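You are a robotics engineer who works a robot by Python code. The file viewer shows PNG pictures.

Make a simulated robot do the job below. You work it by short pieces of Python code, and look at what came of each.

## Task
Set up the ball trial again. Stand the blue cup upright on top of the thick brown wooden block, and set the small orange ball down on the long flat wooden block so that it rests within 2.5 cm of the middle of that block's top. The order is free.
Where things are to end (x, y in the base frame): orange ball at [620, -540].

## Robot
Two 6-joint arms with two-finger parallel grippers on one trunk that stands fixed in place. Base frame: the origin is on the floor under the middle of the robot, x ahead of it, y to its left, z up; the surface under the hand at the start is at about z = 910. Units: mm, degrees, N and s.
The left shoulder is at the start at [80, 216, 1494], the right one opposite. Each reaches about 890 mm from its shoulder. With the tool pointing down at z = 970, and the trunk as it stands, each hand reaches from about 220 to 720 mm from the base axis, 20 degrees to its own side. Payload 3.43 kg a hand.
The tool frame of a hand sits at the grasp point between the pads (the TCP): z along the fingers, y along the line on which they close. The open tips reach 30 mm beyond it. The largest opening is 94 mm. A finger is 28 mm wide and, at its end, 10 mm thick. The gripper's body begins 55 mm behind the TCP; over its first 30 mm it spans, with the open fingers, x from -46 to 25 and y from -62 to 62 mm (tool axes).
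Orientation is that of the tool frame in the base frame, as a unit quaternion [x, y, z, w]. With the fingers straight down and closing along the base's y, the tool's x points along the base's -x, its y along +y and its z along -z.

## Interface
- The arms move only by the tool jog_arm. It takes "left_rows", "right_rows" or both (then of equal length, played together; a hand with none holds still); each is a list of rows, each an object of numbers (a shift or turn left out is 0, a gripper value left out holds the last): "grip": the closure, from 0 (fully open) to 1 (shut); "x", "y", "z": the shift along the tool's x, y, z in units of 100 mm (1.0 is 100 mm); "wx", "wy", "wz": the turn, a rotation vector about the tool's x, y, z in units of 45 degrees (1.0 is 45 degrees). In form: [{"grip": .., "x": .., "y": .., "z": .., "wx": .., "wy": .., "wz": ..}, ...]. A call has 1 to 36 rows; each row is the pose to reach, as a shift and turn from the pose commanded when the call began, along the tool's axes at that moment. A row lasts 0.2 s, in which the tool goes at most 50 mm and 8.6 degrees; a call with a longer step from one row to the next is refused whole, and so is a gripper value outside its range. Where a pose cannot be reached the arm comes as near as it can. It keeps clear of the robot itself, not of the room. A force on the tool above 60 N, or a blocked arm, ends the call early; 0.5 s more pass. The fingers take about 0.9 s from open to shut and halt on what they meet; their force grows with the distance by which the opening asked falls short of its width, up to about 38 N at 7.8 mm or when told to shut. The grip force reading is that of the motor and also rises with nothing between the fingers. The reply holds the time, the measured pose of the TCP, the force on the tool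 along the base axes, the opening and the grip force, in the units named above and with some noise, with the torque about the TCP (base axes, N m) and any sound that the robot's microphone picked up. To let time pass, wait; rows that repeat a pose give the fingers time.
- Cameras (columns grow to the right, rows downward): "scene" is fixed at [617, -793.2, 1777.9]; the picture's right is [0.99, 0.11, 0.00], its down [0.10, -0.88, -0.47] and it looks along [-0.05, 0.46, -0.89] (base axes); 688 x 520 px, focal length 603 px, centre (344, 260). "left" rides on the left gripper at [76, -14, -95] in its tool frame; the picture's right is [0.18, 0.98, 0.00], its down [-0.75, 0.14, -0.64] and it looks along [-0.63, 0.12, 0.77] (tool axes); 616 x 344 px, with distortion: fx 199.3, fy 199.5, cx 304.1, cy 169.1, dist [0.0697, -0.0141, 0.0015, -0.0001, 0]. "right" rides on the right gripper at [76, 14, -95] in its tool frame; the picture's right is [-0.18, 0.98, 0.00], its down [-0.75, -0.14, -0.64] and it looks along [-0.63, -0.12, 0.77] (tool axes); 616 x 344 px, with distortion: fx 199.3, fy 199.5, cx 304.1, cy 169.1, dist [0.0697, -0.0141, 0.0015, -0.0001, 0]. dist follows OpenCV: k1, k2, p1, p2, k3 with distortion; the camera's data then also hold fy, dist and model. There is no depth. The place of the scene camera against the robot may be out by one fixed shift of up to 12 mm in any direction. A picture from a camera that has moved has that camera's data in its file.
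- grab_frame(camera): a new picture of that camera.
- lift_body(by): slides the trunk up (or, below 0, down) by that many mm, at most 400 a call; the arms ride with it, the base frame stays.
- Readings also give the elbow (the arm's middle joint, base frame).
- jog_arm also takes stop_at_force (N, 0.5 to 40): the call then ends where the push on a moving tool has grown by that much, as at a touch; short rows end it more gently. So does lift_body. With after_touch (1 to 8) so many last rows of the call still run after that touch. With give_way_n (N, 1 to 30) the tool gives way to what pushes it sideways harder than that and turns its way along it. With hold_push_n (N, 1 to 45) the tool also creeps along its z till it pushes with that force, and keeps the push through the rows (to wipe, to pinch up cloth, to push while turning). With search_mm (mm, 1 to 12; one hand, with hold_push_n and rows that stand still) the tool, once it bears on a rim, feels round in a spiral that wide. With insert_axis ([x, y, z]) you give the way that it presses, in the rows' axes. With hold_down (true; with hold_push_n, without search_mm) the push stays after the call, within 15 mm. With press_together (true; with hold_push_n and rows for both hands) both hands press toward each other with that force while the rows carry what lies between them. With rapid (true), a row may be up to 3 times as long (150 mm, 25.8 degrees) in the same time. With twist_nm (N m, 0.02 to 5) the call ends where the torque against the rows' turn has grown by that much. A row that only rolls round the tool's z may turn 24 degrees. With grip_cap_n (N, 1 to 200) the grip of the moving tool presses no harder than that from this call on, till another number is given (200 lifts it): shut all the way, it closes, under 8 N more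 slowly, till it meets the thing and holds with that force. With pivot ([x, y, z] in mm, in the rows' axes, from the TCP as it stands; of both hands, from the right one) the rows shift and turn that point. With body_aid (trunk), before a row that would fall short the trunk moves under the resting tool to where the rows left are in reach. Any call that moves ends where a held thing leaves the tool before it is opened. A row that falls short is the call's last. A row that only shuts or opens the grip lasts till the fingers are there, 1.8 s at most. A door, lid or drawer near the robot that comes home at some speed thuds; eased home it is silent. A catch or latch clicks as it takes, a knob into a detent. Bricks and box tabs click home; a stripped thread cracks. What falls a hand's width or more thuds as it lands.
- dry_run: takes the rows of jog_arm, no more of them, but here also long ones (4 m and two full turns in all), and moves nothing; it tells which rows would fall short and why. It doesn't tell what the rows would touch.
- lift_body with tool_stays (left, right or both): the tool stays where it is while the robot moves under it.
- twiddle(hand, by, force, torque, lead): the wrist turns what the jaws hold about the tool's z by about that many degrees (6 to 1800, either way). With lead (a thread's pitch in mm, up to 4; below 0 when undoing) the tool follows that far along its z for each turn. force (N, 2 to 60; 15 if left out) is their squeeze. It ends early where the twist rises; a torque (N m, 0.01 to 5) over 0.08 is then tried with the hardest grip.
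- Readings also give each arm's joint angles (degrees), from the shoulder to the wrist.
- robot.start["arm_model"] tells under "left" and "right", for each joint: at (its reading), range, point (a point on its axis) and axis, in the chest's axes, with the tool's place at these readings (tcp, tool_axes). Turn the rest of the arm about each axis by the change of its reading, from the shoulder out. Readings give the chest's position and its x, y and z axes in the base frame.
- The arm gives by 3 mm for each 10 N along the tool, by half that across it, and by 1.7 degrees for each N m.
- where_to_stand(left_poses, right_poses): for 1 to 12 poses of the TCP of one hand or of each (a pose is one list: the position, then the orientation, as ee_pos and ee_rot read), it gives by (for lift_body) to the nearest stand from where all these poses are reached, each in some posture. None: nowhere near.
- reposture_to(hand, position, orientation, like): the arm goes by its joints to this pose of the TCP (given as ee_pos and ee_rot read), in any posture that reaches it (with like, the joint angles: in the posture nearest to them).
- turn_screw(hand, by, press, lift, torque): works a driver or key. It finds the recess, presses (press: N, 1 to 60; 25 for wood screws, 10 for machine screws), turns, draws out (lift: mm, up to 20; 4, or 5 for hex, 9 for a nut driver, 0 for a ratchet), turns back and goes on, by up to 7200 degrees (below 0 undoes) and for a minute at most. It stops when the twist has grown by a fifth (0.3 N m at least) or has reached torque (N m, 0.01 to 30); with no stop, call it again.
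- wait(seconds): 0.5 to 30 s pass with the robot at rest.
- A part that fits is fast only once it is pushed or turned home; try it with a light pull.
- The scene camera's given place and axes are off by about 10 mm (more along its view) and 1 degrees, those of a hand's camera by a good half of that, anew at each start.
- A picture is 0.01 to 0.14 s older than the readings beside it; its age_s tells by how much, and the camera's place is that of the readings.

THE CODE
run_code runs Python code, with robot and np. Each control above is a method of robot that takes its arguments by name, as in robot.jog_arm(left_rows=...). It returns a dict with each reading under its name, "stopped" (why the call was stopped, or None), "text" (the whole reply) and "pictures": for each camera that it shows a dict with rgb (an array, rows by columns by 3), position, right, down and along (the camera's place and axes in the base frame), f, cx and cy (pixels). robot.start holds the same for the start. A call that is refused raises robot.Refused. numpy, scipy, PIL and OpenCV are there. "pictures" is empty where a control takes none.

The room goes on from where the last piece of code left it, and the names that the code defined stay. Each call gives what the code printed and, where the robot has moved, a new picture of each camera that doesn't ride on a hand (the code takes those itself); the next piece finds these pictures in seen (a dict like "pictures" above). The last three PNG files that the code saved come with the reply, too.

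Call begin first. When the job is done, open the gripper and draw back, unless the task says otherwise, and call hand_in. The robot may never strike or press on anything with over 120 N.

Request:
begin()

```text
The code runs in /workdir/runs/start0.
time_s: 0.0
left_ee_pos: [633.4, 6.9, 1159.0]
left_ee_rot: [0.0, 1.0, 0.001, 0.0]
left_ft_force: [0.0, -0.8, 1.3]
left_torque: [-0.01, 0.03, -0.01]
left_gripper_width: 94.1
left_gripper_force: 0.0
left_joint angles: [-20.6, 45.5, 0.0, 68.9, 0.0, -114.5, 20.6]
left_elbow: [349.8, 112.8, 1266.3]
right_ee_pos: [682.0, -215.9, 1162.8]
right_ee_rot: [0.0, 1.0, 0.0, 0.0]
right_ft_force: [0.1, 0.7, 0.2]
right_torque: [0.04, -0.01, 0.01]
right_gripper_width: 94.4
right_gripper_force: 0.0
right_joint angles: [-0.1, 48.0, 0.0, 64.9, 0.0, -112.8, 0.0]
right_elbow: [375.3, -214.3, 1274.7]
trunk travel left (down, up): [-826.0, 14.0]
chest position: [1.5, -1.8, 1494.1]
chest axes: [[1.0, -0.001, -0.0003], [0.001, 1.0, 0.0], [0.0003, 0.0, 1.0]]
at 0 s; pictures: scene
```

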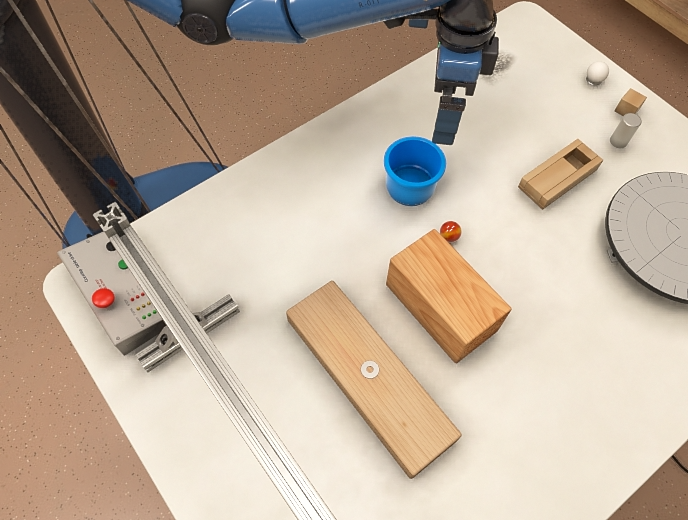

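```python
from PIL import Image
import cv2, json
print({k:(v if k!='pictures' else None) for k,v in robot.start.items() if k not in('text',)})
for k,p in robot.start['pictures'].items():
    print(k,{a:b for a,b in p.items() if a!='rgb'})
P={}
for c in ['scene','left','right']:
    r=robot.grab_frame(camera=c)
    p=r['pictures'][c]; P[c]=p
    print(c,{a:b for a,b in p.items() if a!='rgb'})
    Image.fromarray(p['rgb']).resize((p['rgb'].shape[1]*2,p['rgb'].shape[0]*2),Image.LANCZOS).save(c+'.png')
```

```text
{'stopped': None, 'time_s': 0.0, 'left_ee_pos': [633.4, 6.9, 1159.0], 'left_ee_rot': [0.0, 1.0, 0.001, 0.0], 'left_ft_force': [0.0, -0.8, 1.3], 'left_torque': [-0.01, 0.03, -0.01], 'left_gripper_width': 94.1, 'left_gripper_force': 0.0, 'left_joint angles': [-20.6, 45.5, 0.0, 68.9, 0.0, -114.5, 20.6], 'left_elbow': [349.8, 112.8, 1266.3], 'right_ee_pos': [682.0, -215.9, 1162.8], 'right_ee_rot': [0.0, 1.0, 0.0, 0.0], 'right_ft_force': [0.1, 0.7, 0.2], 'right_torque': [0.04, -0.01, 0.01], 'right_gripper_width': 94.4, 'right_gripper_force': 0.0, 'right_joint angles': [-0.1, 48.0, 0.0, 64.9, 0.0, -112.8, 0.0], 'right_elbow': [375.3, -214.3, 1274.7], 'trunk travel left (down, up)': [-826.0, 14.0], 'chest position': [1.5, -1.8, 1494.1], 'chest axes': [[1.0, -0.001, -0.0003], [0.001, 1.0, 0.0], [0.0003, 0.0, 1.0]], 'pictures': None, 'arm_model': {'left': {'at': [-20.59, 45.51, 0.0, 68.95, 0.0, -114.45, 20.65], 'range': [[-107.0, 107.0], [-66.0, 124.0], [0.0, 0.0], [2.0, 147.0], [-164.0, 164.0], [-115.0, 115.0], [-172.0, 172.0]], 'point': [[79.5, 215.7, 102.1], [79.5, 215.7, 0.2], [152.1, 188.4, -75.9], [345.9, 115.6, -227.3], [446.8, 77.7, -218.8], [630.8, 8.6, -129.4], [630.8, 8.6, -199.4]], 'axis': [[-0.0003, 0.0, 1.0], [-0.3517, -0.9361, -0.0001], [0.0, 0.0, 0.0], [-0.3517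, -0.9361, -0.0001], [-0.852, 0.3201, -0.4144], [-0.3517, -0.9361, -0.0001], [-0.0004, 0.0, 1.0]], 'slides': [False, False, False, False, False, False, False], 'tcp': [630.9, 8.6, -334.4], 'tool_axes': [[-1.0, -0.001, -0.0004], [-0.001, 1.0, 0.0], [0.0004, 0.0, -1.0]]}, 'right': {'at': [-0.1, 47.96, 0.0, 64.89, -0.01, -112.84, 0.02], 'range': [[-107.0, 107.0], [-66.0, 124.0], [0.0, 0.0], [2.0, 147.0], [-164.0, 164.0], [-115.0, 115.0], [-172.0, 172.0]], 'point': [[79.5, -215.6, 102.1], [79.5, -215.6, 0.2], [160.3, -215.4, -72.5], [373.5, -215.0, -214.9], [481.5, -214.8, -209.5], [680.5, -214.5, -125.6], [680.5, -214.5, -195.6]], 'axis': [[0.0003, 0.0, -1.0], [0.0018, -1.0, 0.0], [0.0, 0.0, 0.0], [0.0018, -1.0, 0.0], [0.9214, 0.0017, 0.3886], [0.0018, -1.0, 0.0002], [0.0004, -0.0002, -1.0]], 'slides': [False, False, False, False, False, False, False], 'tcp': [680.6, -214.5, -330.6], 'tool_axes': [[-1.0, -0.0013, -0.0004], [-0.0013, 1.0, -0.0002], [0.0004, -0.0002, -1.0]]}}}
scene {'position': array([ 617. , -793.2, 1777.9]), 'right': array([0.994 , 0.1097, 0.    ]), 'down': array([ 0.0971, -0.8797, -0.4655]), 'along': array([-0.0511,  0.4627, -0.885 ]), 'f': 603.0, 'cx': 344.0, 'cy': 260.0, 'age_s': 0.055}
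right {'position': array([ 606.7, -200.1, 1257.6]), 'right': array([ 1.833e-01,  9.831e-01, -1.000e-04]), 'down': array([ 0.7537, -0.1404,  0.6421]), 'along': array([ 0.6311, -0.1178, -0.7667]), 'f': 199.3, 'cx': 304.1, 'cy': 169.1, 'fy': 199.5, 'dist': array([ 0.0697, -0.0141,  0.0015, -0.0001,  0.    ]), 'model': 'radial', 'age_s': 0.026}
left {'position': array([ 556.1,   -7.9, 1253.2]), 'right': array([-0.1848,  0.9828, -0.0019]), 'down': array([0.7534, 0.1429, 0.6418]), 'along': array([ 0.6311,  0.1171, -0.7668]), 'f': 199.3, 'cx': 304.1, 'cy': 169.1, 'fy': 199.5, 'dist': array([ 0.0697, -0.0141,  0.0015, -0.0001,  0.    ]), 'model': 'radial', 'age_s': 0.037}
scene {'position': array([ 617. , -793.2, 1777.9]), 'right': array([0.994 , 0.1097, 0.    ]), 'down': array([ 0.0971, -0.8797, -0.4655]), 'along': array([-0.0511,  0.4627, -0.885 ]), 'f': 603.0, 'cx': 344.0, 'cy': 260.0, 'age_s': 0.055}
left {'position': array([ 556.1,   -7.9, 1253.2]), 'right': array([-0.1848,  0.9828, -0.0019]), 'down': array([0.7534, 0.1429, 0.6418]), 'along': array([ 0.6311,  0.1171, -0.7668]), 'f': 199.3, 'cx': 304.1, 'cy': 169.1, 'fy': 199.5, 'dist': array([ 0.0697, -0.0141,  0.0015, -0.0001,  0.    ]), 'model': 'radial', 'age_s': 0.037}
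right {'position': array([ 606.7, -200.1, 1257.6]), 'right': array([ 1.833e-01,  9.831e-01, -1.000e-04]), 'down': array([ 0.7537, -0.1404,  0.6421]), 'along': array([ 0.6311, -0.1178, -0.7667]), 'f': 199.3, 'cx': 304.1, 'cy': 169.1, 'fy': 199.5, 'dist': array([ 0.0697, -0.0141,  0.0015, -0.0001,  0.    ]), 'model': 'radial', 'age_s': 0.026}
at 0 s; pictures: scene.png, left.png, right.png
```

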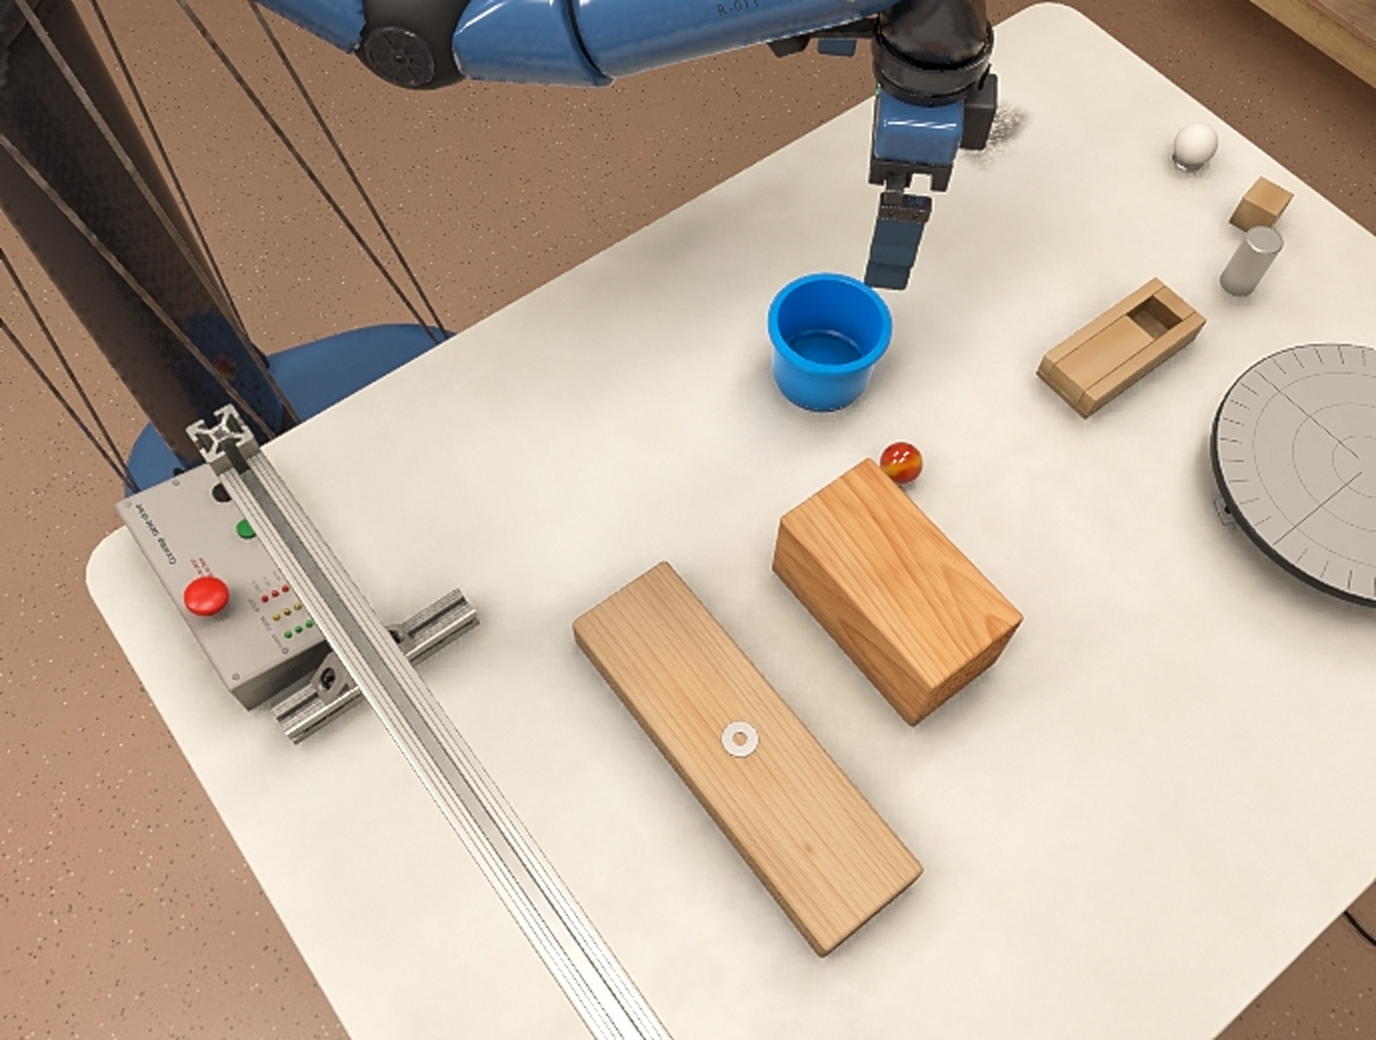

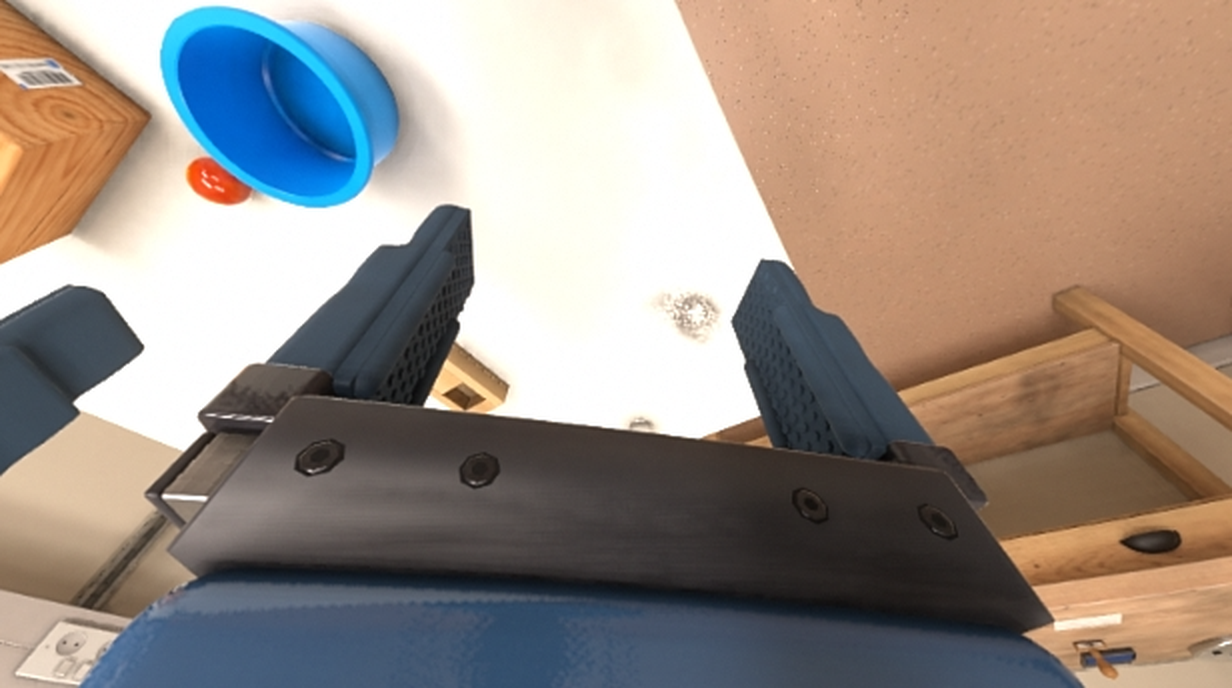

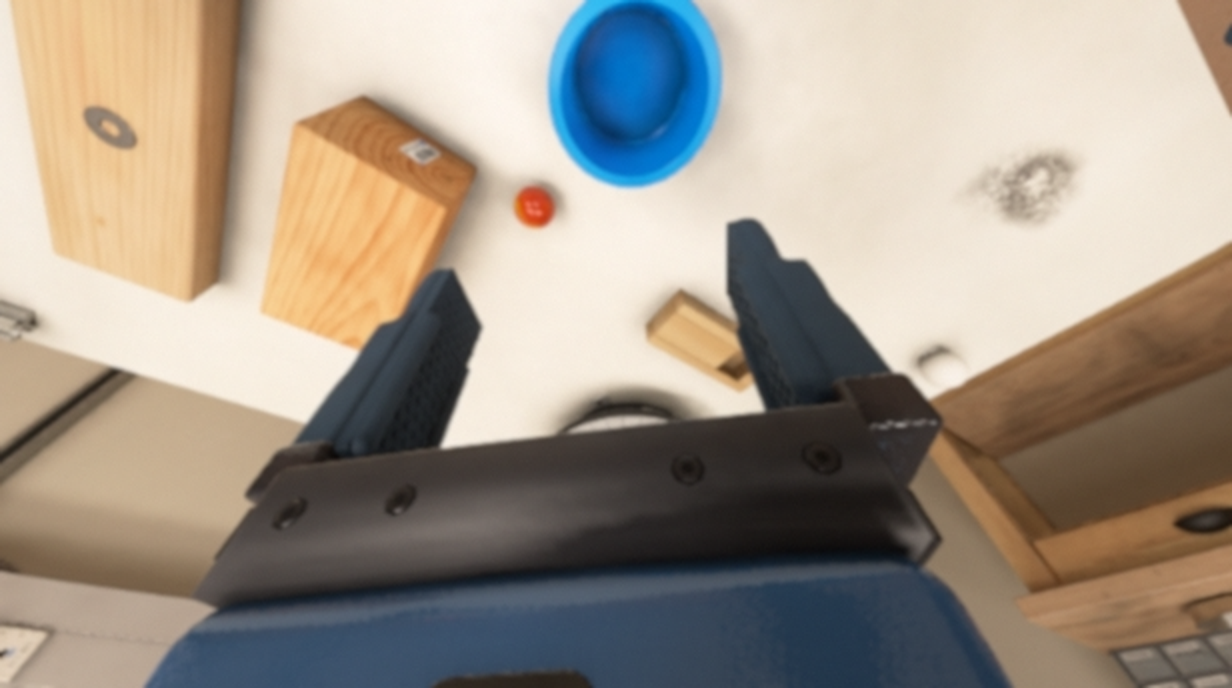

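```python
from scipy.spatial.transform import Rotation as R
np.set_printoptions(precision=1,suppress=True)
def ray(p,u,v):
    if 'dist' in p:
        K=np.array([[p['f'],0,p['cx']],[0,p['fy'],p['cy']],[0,0,1]])
        x,y=cv2.undistortPointsIter(np.array([[[u,v]]],float),K,np.array(p['dist']),None,None,(3,100,1e-9))[0,0]
    else:
        x,y=(u-p['cx'])/p['f'],(v-p['cy'])/p['f']
    d=x*np.array(p['right'])+y*np.array(p['down'])+np.array(p['along'])
    return np.array(p['position'],float),d/np.linalg.norm(d)
def onz(p,u,v,z):
    o,d=ray(p,u,v); return o+d*(z-o[2])/d[2]
def proj(p,X):
    X=np.array(X,float)-p['position']
    c=np.array([X@p['right'],X@p['down'],X@p['along']]); x,y=c[:2]/c[2]
    if 'dist' in p:
        k1,k2,p1,p2,k3=p['dist']; r2=x*x+y*y; s=1+k1*r2+k2*r2*r2
        x,y=x*s+2*p1*x*y+p2*(r2+2*x*x), y*s+p1*(r2+2*y*y)+2*p2*x*y
        return np.array([p['f']*x+p['cx'],p['fy']*y+p['cy']])
    return np.array([p['f']*x+p['cx'],p['f']*y+p['cy']])
def tri(obs):
    A=np.zeros((3,3));b=np.zeros(3);rs=[]
    for p,u,v in obs:
        o,d=ray(p,u,v);M=np.eye(3)-np.outer(d,d);A+=M;b+=M@o;rs.append((o,M))
    X=np.linalg.solve(A,b)
    return X,[round(float(np.linalg.norm(M@(X-o))),1) for o,M in rs]
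def crop(p,box,s,name):
    im=Image.fromarray(p['rgb']).crop(box); im=im.resize((im.width*s,im.height*s),Image.BICUBIC); im.save(name)
S,L,Rr=P['scene'],P['left'],P['right']
print('ball',tri([(S,450.5,231),(Rr,267,103),(L,109,90)]))
print('ball',tri([(Rr,267,103),(L,109,90)]))
print('washer',tri([(S,369.7,369.3),(Rr,55,63.3)]))
print('blk',tri([(S,434,229.5),(Rr,223.5,103.5)]))
print('blk',tri([(S,390,260),(Rr,148,61.5)]))
print('blk',tri([(S,465,345),(Rr,131,155)]))
print('long',tri([(S,461,435),(Rr,95,149)]))
print('long',tri([(S,411,476),(Rr,27,125)]))
crop(S,(360,120,540,380),5,'a.png')
crop(S,(270,270,480,490),5,'b.png')
```

```text
ball (array([ 727.2, -282.1,  930.2]), [8.0, 4.4, 4.4])
ball (array([ 726.6, -287. ,  922.1]), [0.1, 0.1])
washer (array([ 621.7, -532. ,  955.4]), [2.8, 2.8])
blk (array([ 695.2, -322.1, 1000. ]), [5.3, 5.3])
blk (array([ 634.8, -381.1, 1003. ]), [3.8, 3.8])
blk (array([ 746.9, -498. ,  997.4]), [3.2, 3.2])
long (array([ 752. , -607.4,  945.6]), [3.6, 3.6])
long (array([ 690. , -667.3,  947.9]), [1.3, 1.3])
at 0 s; pictures: a.png, b.png
```

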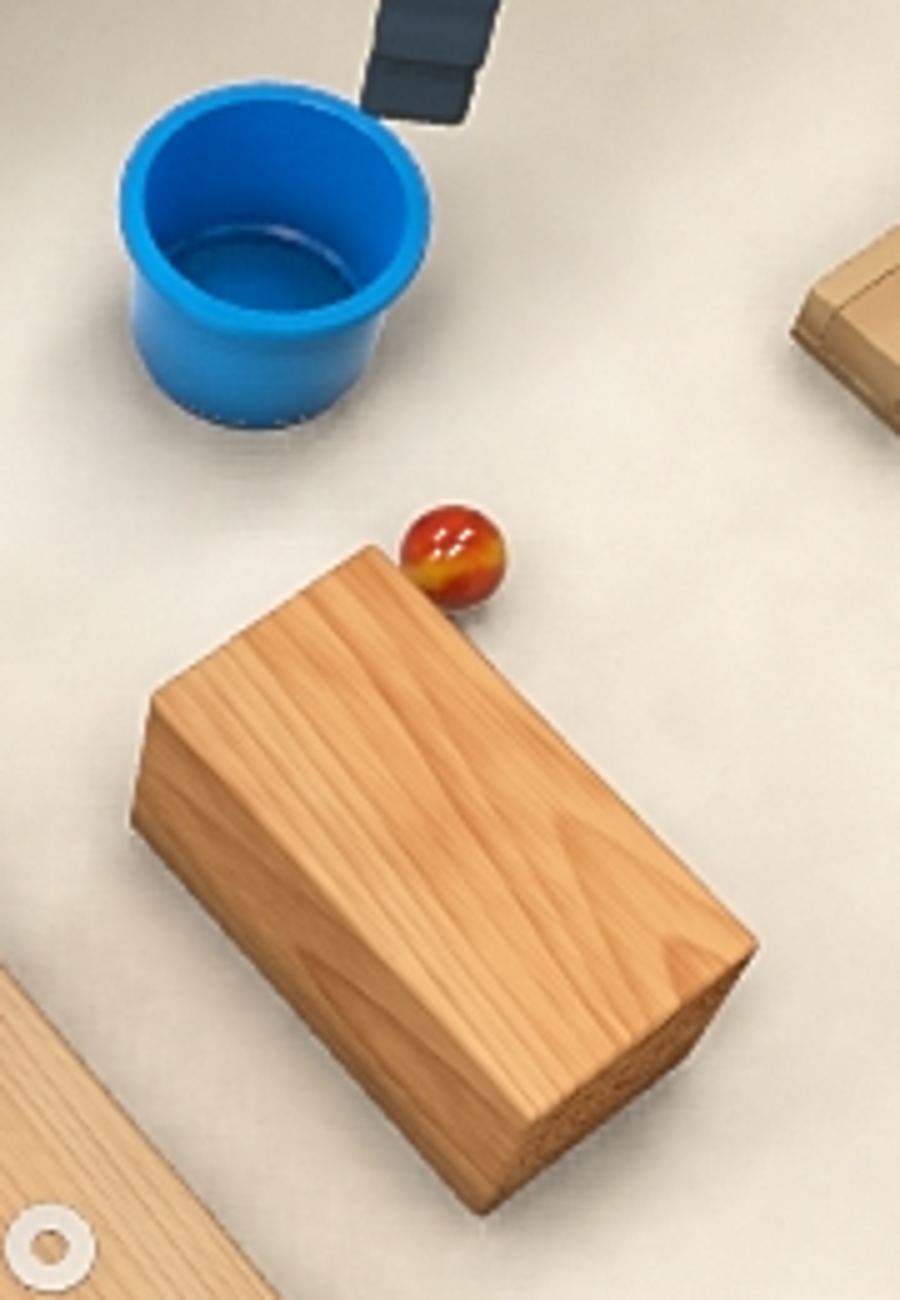

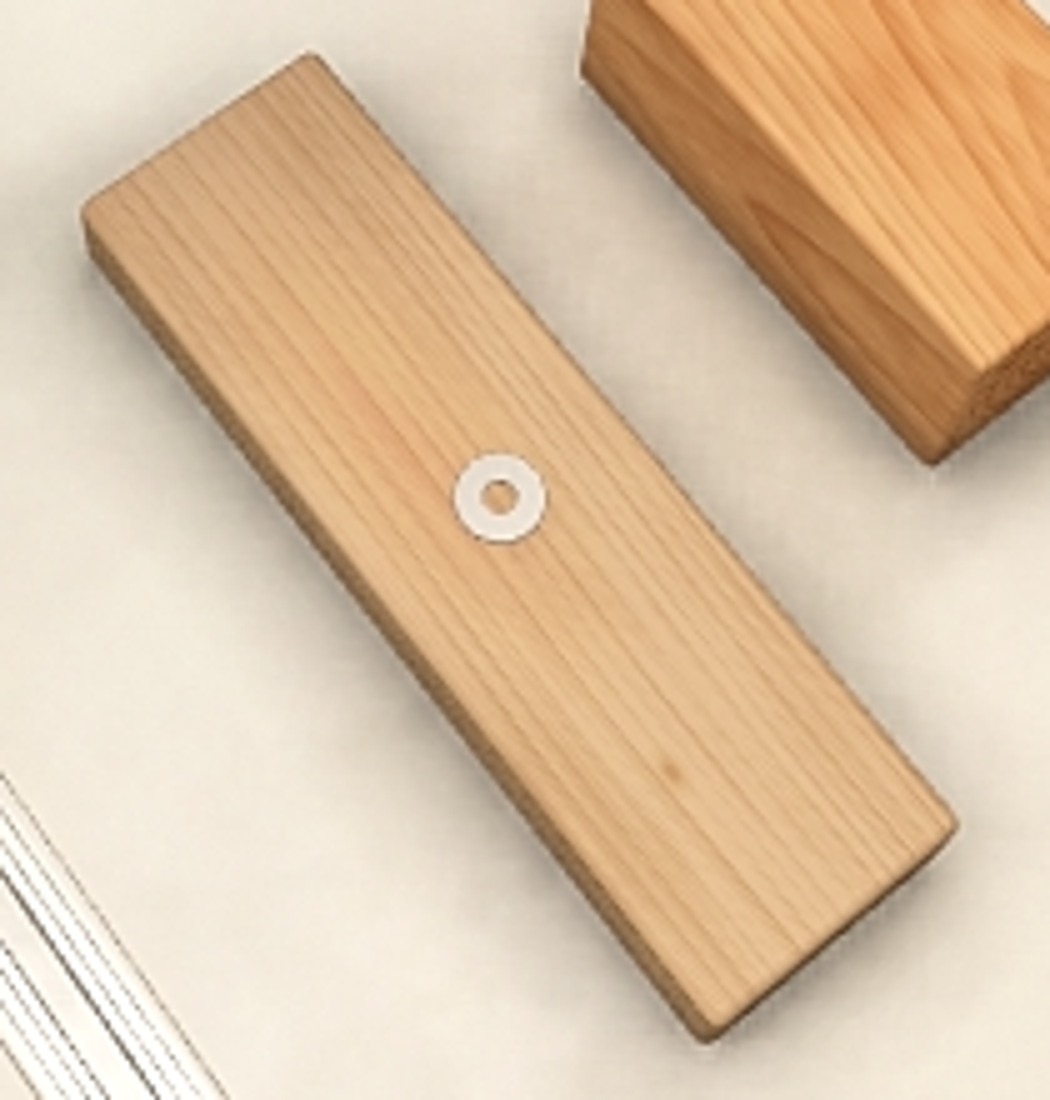

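```python
print('frame foot',onz(S,143,362,925),onz(S,236,303,925))
mid=(onz(S,143,362,925)+onz(S,236,303,925))/2; print(mid)
for z in range(1000,1400,50): print(z,onz(S,110,216,z),onz(S,120,238,z),onz(S,315,519,z))
for z in (910,): print('far foot',onz(Rr,12,160,925))
for z in (980,990,1000,1010):
    print('cup rim S',z,[onz(S,u,v,z) for u,v in [(384,161.5),(446,162),(414,136.3),(415,187.3)]])
    print('   R',[onz(Rr,u,v,z) for u,v in [(274,42),(360.5,37),(315,93)]])
    print('   L',[onz(L,u,v,z) for u,v in [(80.5,28),(186.5,78),(107,3),(160,103.5)]])
print('blocktop',[onz(S,360+u/5,120+v/5,1000) for u,v in [(372,543),(760,942),(530,1120),(152,697)]])
print('longtop',[onz(S,270+u/5,270+v/5,950) for u,v in [(312,50),(960,825),(708,1040),(80,212)]])
crop(S,(30,170,340,520),3,'a.png')
```

```text
frame foot [ 293.1 -547.8  925. ] [ 410.6 -439.9  925. ]
[ 351.8 -493.8  925. ]
1000 [ 211.2 -350.5 1000. ] [ 237.1 -386.3 1000. ] [ 576.  -736.1 1000. ]
1050 [ 237.3 -379.  1050. ] [ 261.5 -412.4 1050. ] [ 578.6 -739.8 1050. ]
1100 [ 263.4 -407.4 1100. ] [ 286.  -438.6 1100. ] [ 581.3 -743.5 1100. ]
1150 [ 289.5 -435.9 1150. ] [ 310.4 -464.8 1150. ] [ 583.9 -747.1 1150. ]
1200 [ 315.6 -464.3 1200. ] [ 334.8 -490.9 1200. ] [ 586.5 -750.8 1200. ]
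1250 [ 341.6 -492.8 1250. ] [ 359.2 -517.1 1250. ] [ 589.2 -754.5 1250. ]
1300 [ 367.7 -521.2 1300. ] [ 383.6 -543.2 1300. ] [ 591.8 -758.1 1300. ]
1350 [ 393.8 -549.7 1350. ] [ 408.  -569.4 1350. ] [ 594.4 -761.8 1350. ]
far foot [ 752.6 -804.3  925. ]
cup rim S 980 [array([ 616. , -187.9,  980. ]), array([ 716.8, -177.8,  980. ]), array([ 661.8, -130.3,  980. ]), array([ 669.2, -233.3,  980. ])]
   R [array([ 638.8, -241.8,  980. ]), array([ 652.8, -142.9,  980. ]), array([ 704.5, -203.2,  980. ])]
   L [array([ 630.9, -238.9,  980. ]), array([ 660.8, -140.2,  980. ]), array([ 602.3, -202.8,  980. ]), array([ 702.6, -181.1,  980. ])]
cup rim S 990 [array([ 616. , -195.5,  990. ]), array([ 715.6, -185.5,  990. ]), array([ 661.3, -138.6,  990. ]), array([ 668.6, -240.3,  990. ])]
   R [array([ 637.6, -240.3,  990. ]), array([ 651.1, -145. ,  990. ]), array([ 701. , -203.1,  990. ])]
   L [array([ 628.2, -230.5,  990. ]), array([ 657. , -135.3,  990. ]), array([ 600.6, -195.6,  990. ]), array([ 697.3, -174.7,  990. ])]
cup rim S 1000 [array([ 616. , -203.1, 1000. ]), array([ 714.3, -193.2, 1000. ]), array([ 660.7, -146.9, 1000. ]), array([ 667.9, -247.3, 1000. ])]
   R [array([ 636.5, -238.8, 1000. ]), array([ 649.5, -147. , 1000. ]), array([ 697.5, -203. , 1000. ])]
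   L [array([ 625.4, -222. , 1000. ]), array([ 653.2, -130.5, 1000. ]), array([ 598.9, -188.5, 1000. ]), array([ 691.9, -168.4, 1000. ])]
cup rim S 1010 [array([ 616. , -210.7, 1010. ]), array([ 713.1, -200.9, 1010. ]), array([ 660.2, -155.3, 1010. ]), array([ 667.2, -254.3, 1010. ])]
   R [array([ 635.3, -237.3, 1010. ]), array([ 647.8, -149.1, 1010. ]), array([ 694. , -202.9, 1010. ])]
   L [array([ 622.7, -213.6, 1010. ]), array([ 649.3, -125.6, 1010. ]), array([ 597.2, -181.4, 1010. ]), array([ 686.6, -162. , 1010. ])]
blocktop [array([ 700.9, -318.8, 1000. ]), array([ 814. , -436.7, 1000. ]), array([ 750.9, -496.4, 1000. ]), array([ 639.2, -378.1, 1000. ])]
longtop [array([ 555.4, -396.5,  950. ]), array([ 756.3, -607.5,  950. ]), array([ 692. , -669.8,  950. ]), array([ 493.3, -457.1,  950. ])]
at 0 s; pictures: a.png
```

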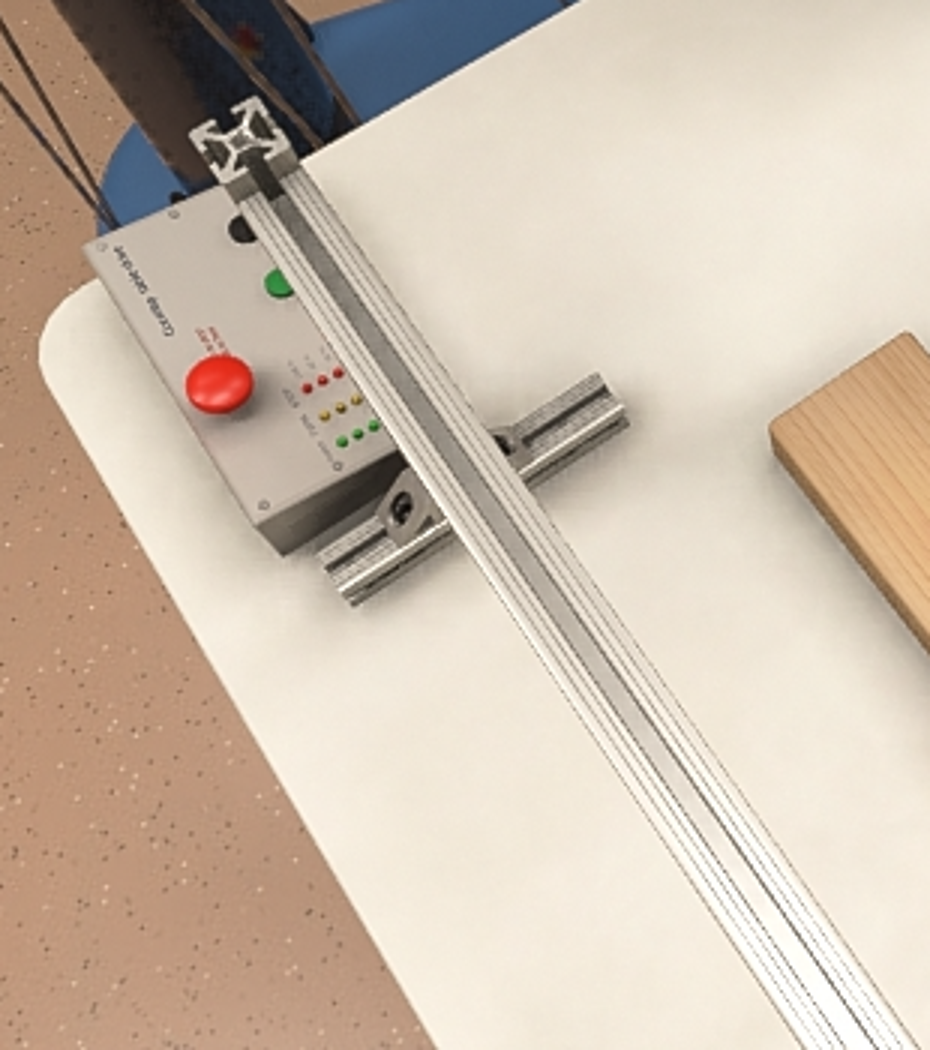

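```python
from scipy.spatial.transform import Slerp
st=robot.start
def upd(r):
    global st
    if 'right_ee_pos' in r: st=r
    return r
def pose(h): return np.array(st[h+'_ee_pos'],float),R.from_quat(st[h+'_ee_rot'])
R0=R.from_quat([0,1,0,0])
def ori(yaw=0,pitch=0,roll=0):
    # yaw about base z, then turn about tool y (pitch), tool x (roll)
    return R.from_euler('z',yaw,degrees=True)*R0*R.from_euler('y',pitch,degrees=True)*R.from_euler('x',roll,degrees=True)
def mkrows(h,pos,rot=None,grip=None,step=25,astep=5,hold=1,smooth=True):
    p0,r0=pose(h)
    if rot is None: rot=r0
    d=r0.inv().apply(np.array(pos,float)-p0); w=(r0.inv()*rot).as_rotvec(degrees=True)
    k=1.5 if smooth else 1
    n=int(max(1,np.ceil(k*max(np.linalg.norm(d)/step,np.linalg.norm(w)/astep))))
    n=min(n,36-hold)
    rows=[]
    for i in list(range(1,n+1))+[n]*hold:
        t=i/n; s=t*t*(3-2*t) if smooth else t
        row=dict(zip(['x','y','z','wx','wy','wz'],[float(v) for v in list(d*s/100)+list(w*s/45)]))
        if grip is not None: row['grip']=grip
        rows.append(row)
    return rows
def show(r,h='right'):
    print('t',r.get('time_s'),'stop',r['stopped'],'pos',r[h+'_ee_pos'],'rot',r[h+'_ee_rot'],'F',r[h+'_ft_force'],'T',r[h+'_torque'],'w',r[h+'_gripper_width'],'gf',r[h+'_gripper_force'],'elb',r[h+'_elbow'],'q',r[h+'_joint angles'],'chest',r['chest position'])
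    for l in r['text'].split('\n'):
        if not any(l.startswith(a) for a in('left_','right_','time_s','chest','trunk travel')): print('  >',l)
def goto(h,pos,rot=None,grip=None,step=25,astep=5,hold=1,smooth=True,**kw):
    r=upd(robot.jog_arm(**{h+'_rows':mkrows(h,pos,rot,grip,step,astep,hold,smooth)},**kw)); show(r,h); return r
def dry(h,pos,rot=None):
    r=robot.dry_run(**{h+'_rows':mkrows(h,pos,rot)}); print(r['text'])
V=[]
def snap(c,name=None,s=2):
    r=robot.grab_frame(camera=c); p=r['pictures'][c]
    if c!='scene': p['tcp'],p['rot']=pose(c)
    p['cam']=c; V.append(p)
    Image.fromarray(p['rgb']).resize((p['rgb'].shape[1]*s,p['rgb'].shape[0]*s),Image.BICUBIC).save((name or c)+'.png')
    print('view',len(V)-1,c); return p
for w in (0,30,40,50,60,70): print(w,proj(S,[375.3,-214.3-w,1274.7]))
def pq(p,r): return [float(x) for x in list(p)+list(r.as_quat())]
for nm,p,r in [('ball',[727,-287,945],ori(45)),('ball up',[727,-287,1080],ori(45)),('washer',[620,-540,990],ori(45)),('washerlean',[620,-540,990],ori(55,15)),('cup',[615,-185,990],ori(90)),('cup pl',[685,-395,1080],ori(70))]:
    print(nm,robot.where_to_stand(right_poses=[pq(p,r)])['text'])
print(ori(55,15).as_matrix().round(2).tolist())
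```

```text
0 [197.1  11.9]
30 [191.5  29.4]
40 [189.5  35.4]
50 [187.6  41.5]
60 [185.6  47.7]
70 [183.6  53.9]
ball by: None
ball up by: None
washer by: -200.0
washerlean by: -200.0
cup by: -100.0
cup pl by: -100.0
[[-0.55, -0.82, -0.15], [-0.79, 0.57, -0.21], [0.26, 0.0, -0.97]]
at 0 s; pictures: scene
```

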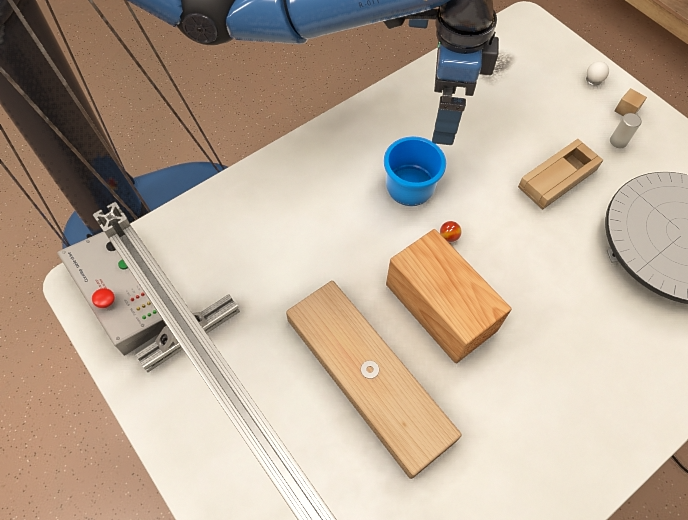

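```python
def lean(rot,az,deg):
    # lean so that the wrist moves toward azimuth az (deg, base) by deg
    ax=np.array([-np.sin(np.radians(az)),np.cos(np.radians(az)),0])
    return R.from_rotvec(ax*deg,degrees=True)*rot
for yaw in (0,25,45):
  for l in (0,5,10,15,20):
    r=lean(ori(yaw),135,l)
    print(yaw,l,robot.where_to_stand(right_poses=[pq([727,-287,945],r)])['text'],robot.where_to_stand(right_poses=[pq([727,-287,1060],r)])['text'])
dry('right',[727,-287,945],ori(45))
dry('right',[727,-287,945],ori(20))
```

```text
0 0 by: None by: None
0 5 by: -300.0 by: -200.0
0 10 by: -300.0 by: -200.0
0 15 by: -300.0 by: -200.0
0 20 by: -300.0 by: -200.0
25 0 by: None by: None
25 5 by: -300.0 by: -200.0
25 10 by: -300.0 by: -200.0
25 15 by: -300.0 by: -200.0
25 20 by: -300.0 by: -200.0
45 0 by: None by: None
45 5 by: -300.0 by: -200.0
45 10 by: -300.0 by: -200.0
45 15 by: -300.0 by: -200.0
45 20 by: -300.0 by: -200.0
right hand would fall short: row 10, 11, 12, 13, 14, 15, 16 (row 10: the arm is stretched; short by 23.0 mm and 4.0 degrees; the last pose is in reach with the trunk moved by -150.0 mm; with body_aid the robot looks for a place from which the rows are in reach)
right hand would fall short: row 10, 11, 12, 13, 14, 15, 16 (row 10: the arm is stretched; short by 23.0 mm and 2.0 degrees; the last pose is in reach with the trunk moved by -150.0 mm; with body_aid the robot looks for a place from which the rows are in reach)
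at 0 s; pictures: scene
```

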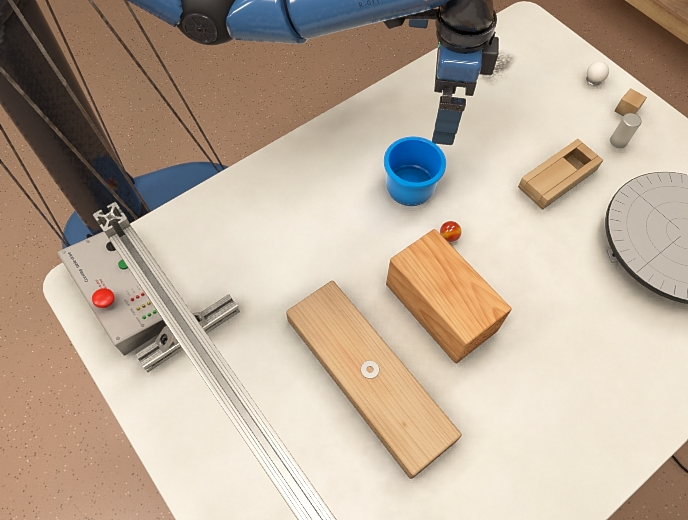

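```python
def frame(z,x):
    z=np.array(z,float);z/=np.linalg.norm(z);x=np.array(x,float);x-=z*(x@z);x/=np.linalg.norm(x)
    return R.from_matrix(np.c_[x,np.cross(z,x),z])
RL=frame([0.45,-0.87,-0.15],[0,0,1])
dry('left',[640,40,1290],RL)
print((pose('left')[1].inv()*RL).magnitude()*57.3)
```

```text
left hand would fall short: row 7, 8, 9, 10, 11, 12 (row 7: joint 5 at its end (1 is at the shoulder); short by 5.0 mm and 3.0 degrees; another posture of the arm reaches the last pose; with body_aid the robot looks for a place from which the rows are in reach)
133.6141404691951
at 0 s; pictures: scene
```

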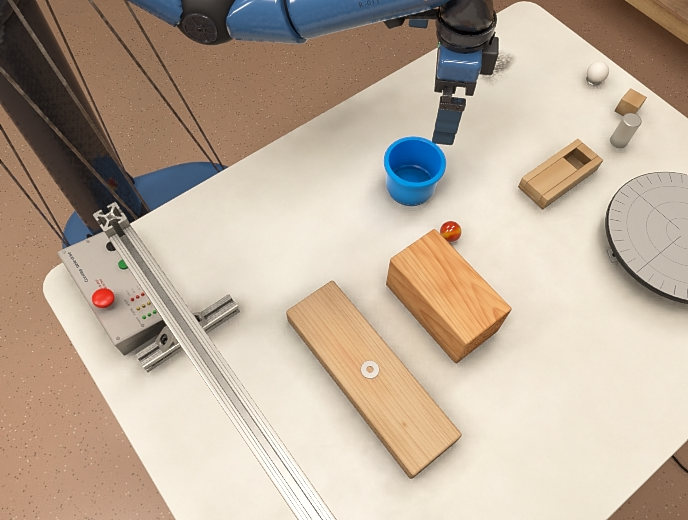

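```python
RL=frame([0.15,-0.9,-0.3],[-1,0,0])
t=robot.dry_run(left_rows=mkrows('left',[640,70,1290],RL))['text'];print(t)
if 'fall short' not in t or 'no row' in t.lower():
    goto('left',[640,70,1290],RL)
    snap('left')
```

```text
every row is in reach
t 4.8 stop None pos [639.7, 68.8, 1289.5] rot [-0.046, 0.808, -0.584, 0.064] F [0.2, 0.8, 0.1] T [-0.03, -0.01, -0.01] w 94.1 gf 0.0 elb [315.3, 237.9, 1219.0] q [5.0, 35.1, 0.0, 86.7, 72.2, -95.6, 28.6] chest [0.6, -0.3, 1494.1]
  > left joints allow a turn about the tool's z of: [200.0, -140.0]
view 0 left
at 5 s; pictures: scene, left.png
```

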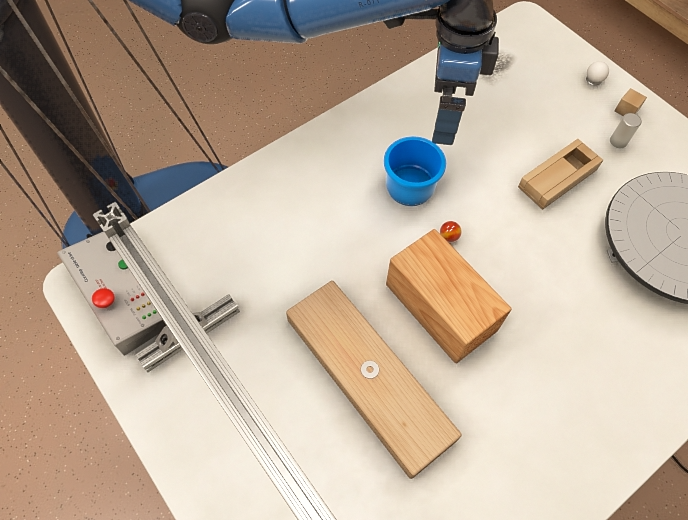

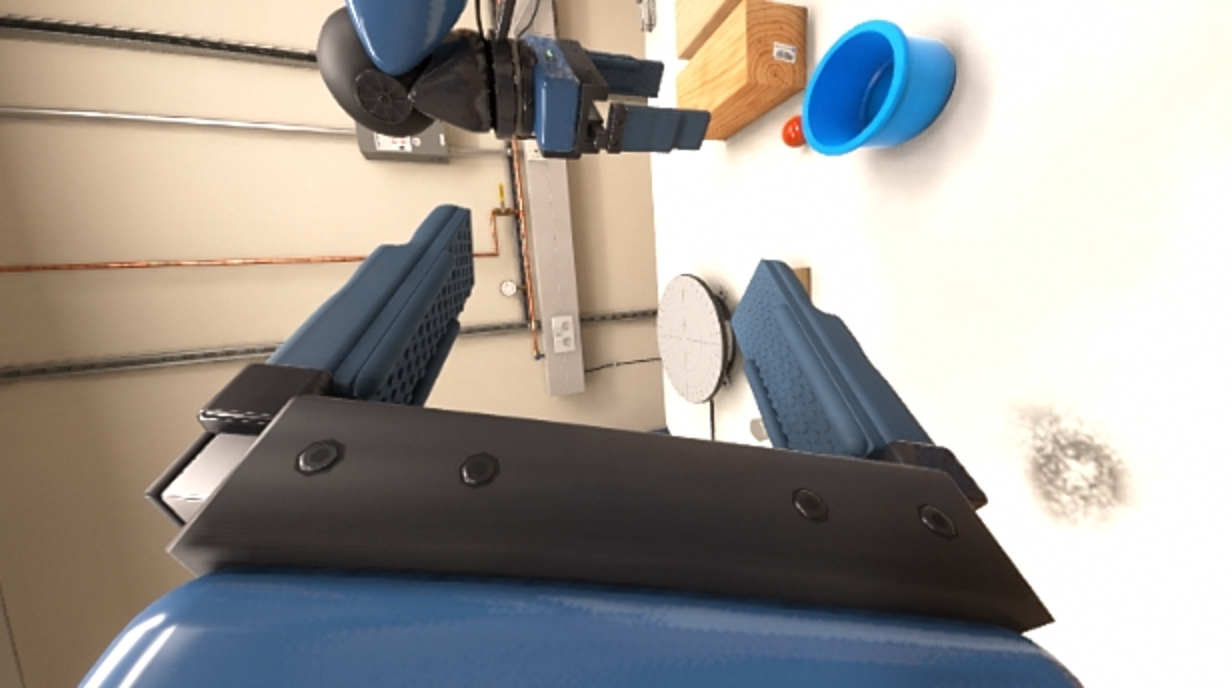

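```python
def safe(h,pos,rot=None,**kw):
    t=robot.dry_run(**{h+'_rows':mkrows(h,pos,rot,None,kw.get('step',25),kw.get('astep',5))})['text']
    if 'every row is in reach' not in t: print('NOT MOVED',t); return None
    return goto(h,pos,rot,**kw)
snap('right','r0')
if safe('right',[690,-280,1130],ori(0)): robot.wait(seconds=0.5); snap('right','r1')
if safe('right',[680,-330,1120],ori(45)): robot.wait(seconds=0.5); snap('right','r2')
if safe('right',[660,-400,1120],ori(90)): robot.wait(seconds=0.5); snap('right','r3')
```

```text
view 1 right
t 6.2 stop None pos [690.9, -280.6, 1130.3] rot [0.0, 1.0, 0.0, 0.0] F [0.3, -0.4, 0.0] T [0.02, -0.01, -0.04] w 94.4 gf 0.0 elb [374.4, -245.8, 1284.3] q [6.0, 49.2, 0.0, 56.5, 0.0, -105.7, -6.1] chest [0.8, -0.4, 1494.1]
  > right joints allow a turn about the tool's z of: [170.0, -160.0]
view 2 right
t 9.8 stop None pos [680.0, -329.3, 1119.0] rot [-0.383, 0.924, 0.002, 0.002] F [-0.5, -0.1, 1.3] T [0.01, 0.03, -0.04] w 94.4 gf 0.0 elb [365.9, -272.0, 1276.2] q [10.9, 47.7, 0.0, 57.5, 0.3, -105.1, -55.9] chest [0.8, -0.3, 1494.1]
  > right joints allow a turn about the tool's z of: [220.0, -110.0]
view 3 right
t 13.6 stop None pos [660.4, -398.8, 1121.1] rot [-0.707, 0.707, -0.002, -0.005] F [-0.7, -0.4, 0.3] T [-0.02, 0.01, -0.01] w 94.4 gf 0.1 elb [360.3, -304.2, 1275.4] q [17.4, 47.5, 0.0, 58.1, -0.6, -105.6, -107.4] chest [0.7, -0.3, 1494.1]
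  > right joints allow a turn about the tool's z of: [280.0, -60.0]
view 4 right
at 14 s; pictures: scene, r1.png, r2.png, r3.png
```

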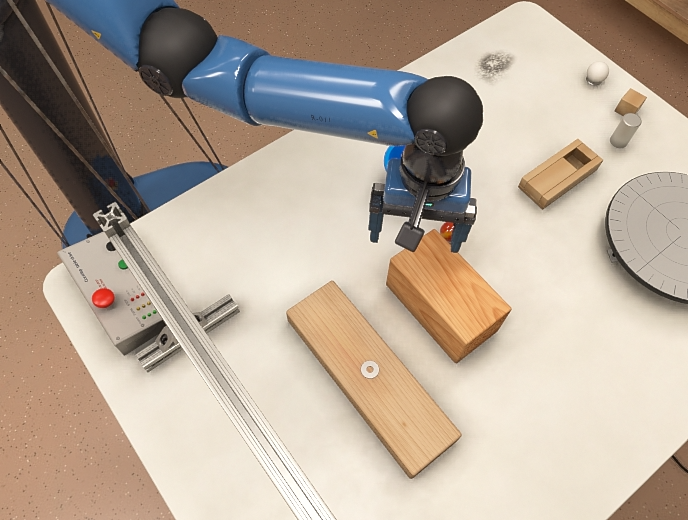

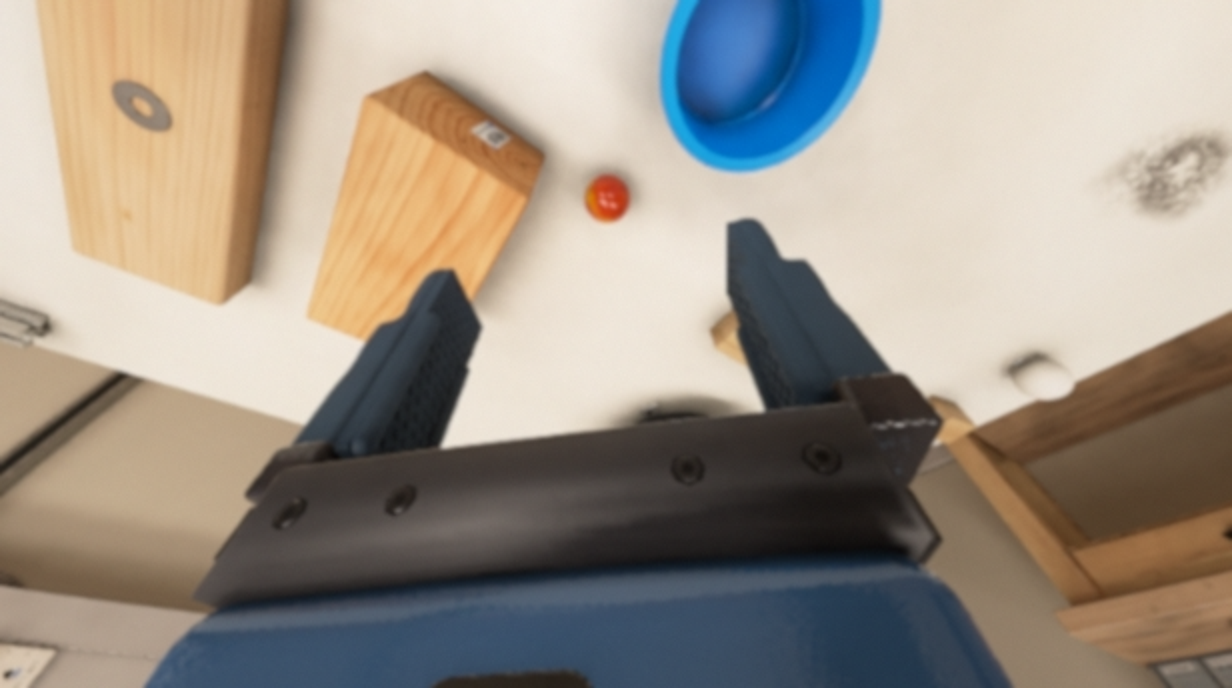

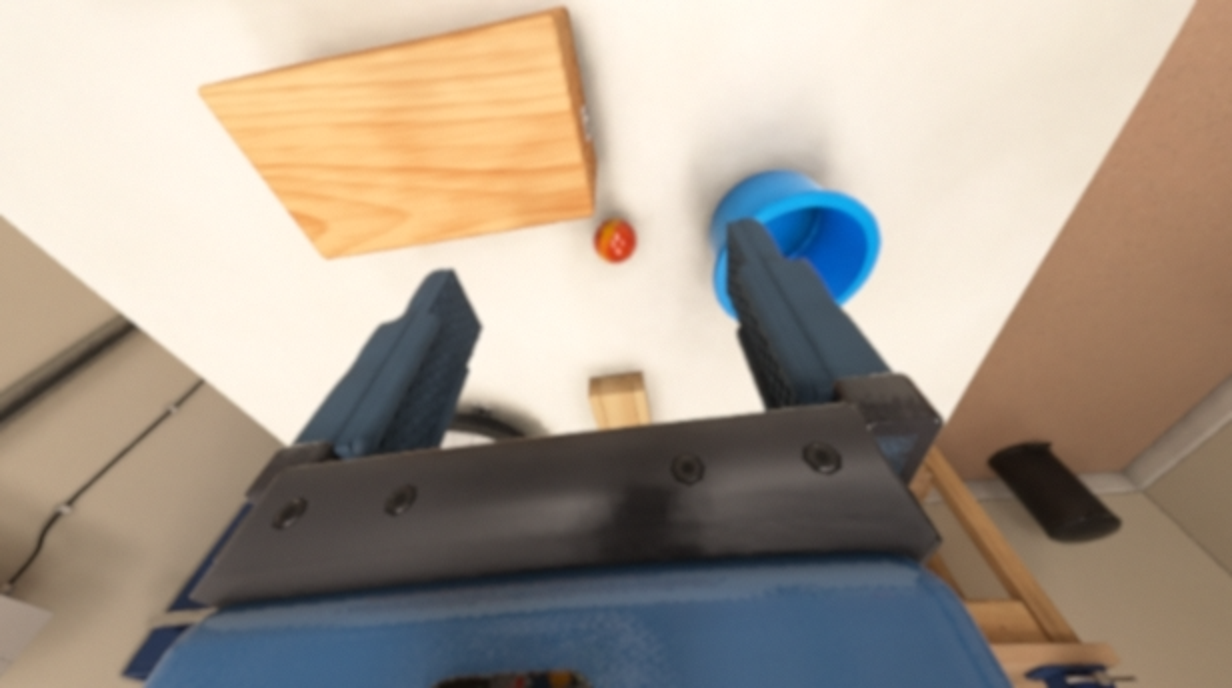

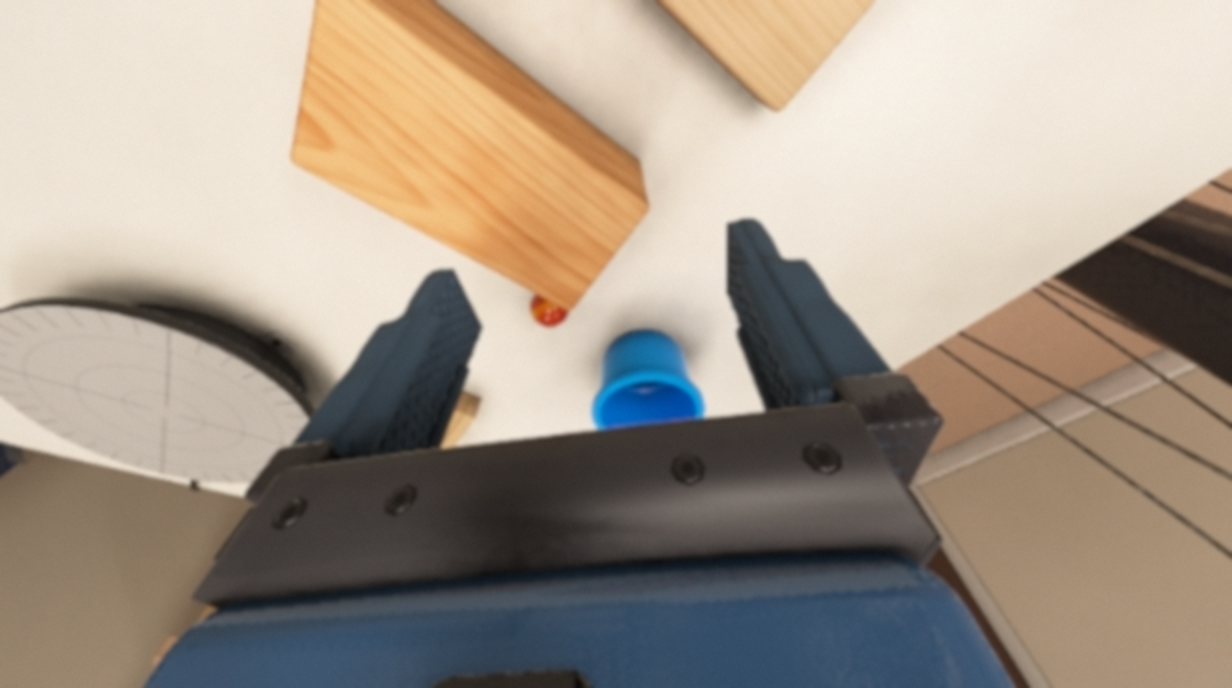

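```python
if safe('right',[630,-420,1100],ori(0)): robot.wait(seconds=0.5); snap('right','r4')
if safe('right',[640,-400,1100],ori(-70)): robot.wait(seconds=0.5); snap('right','r5')
if safe('right',[680,-200,1110],ori(-70)): robot.wait(seconds=0.5); snap('right','r6')
```

```text
t 20.2 stop None pos [631.7, -421.1, 1100.9] rot [-0.001, 1.0, 0.003, -0.001] F [-0.9, -0.7, -0.2] T [0.02, 0.0, 0.01] w 94.4 gf 0.1 elb [335.0, -309.9, 1250.0] q [20.6, 42.5, 0.0, 63.8, 0.2, -106.5, -20.7] chest [0.7, -0.3, 1494.1]
  > right joints allow a turn about the tool's z of: [190.0, -150.0]
view 5 right
t 25.5 stop None pos [636.6, -401.4, 1098.7] rot [0.575, 0.818, 0.002, 0.004] F [0.0, 0.5, 0.2] T [0.01, -0.01, 0.0] w 94.4 gf 0.0 elb [338.1, -301.6, 1250.0] q [18.4, 42.1, 0.0, 64.3, 0.1, -105.9, 51.8] chest [0.7, -0.4, 1494.1]
  > right joints allow a turn about the tool's z of: [120.0, -220.0]
view 6 right
t 29.1 stop None pos [680.3, -198.8, 1109.5] rot [0.574, 0.819, -0.001, -0.001] F [0.7, -0.8, -0.3] T [-0.01, 0.03, -0.02] w 94.4 gf 0.1 elb [364.0, -205.6, 1266.9] q [-1.7, 45.6, 0.0, 59.6, -0.2, -105.3, 71.7] chest [0.7, -0.4, 1494.1]
  > right joints allow a turn about the tool's z of: [100.0, -240.0]
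view 7 right
at 30 s; pictures: scene, r4.png, r5.png, r6.png
```

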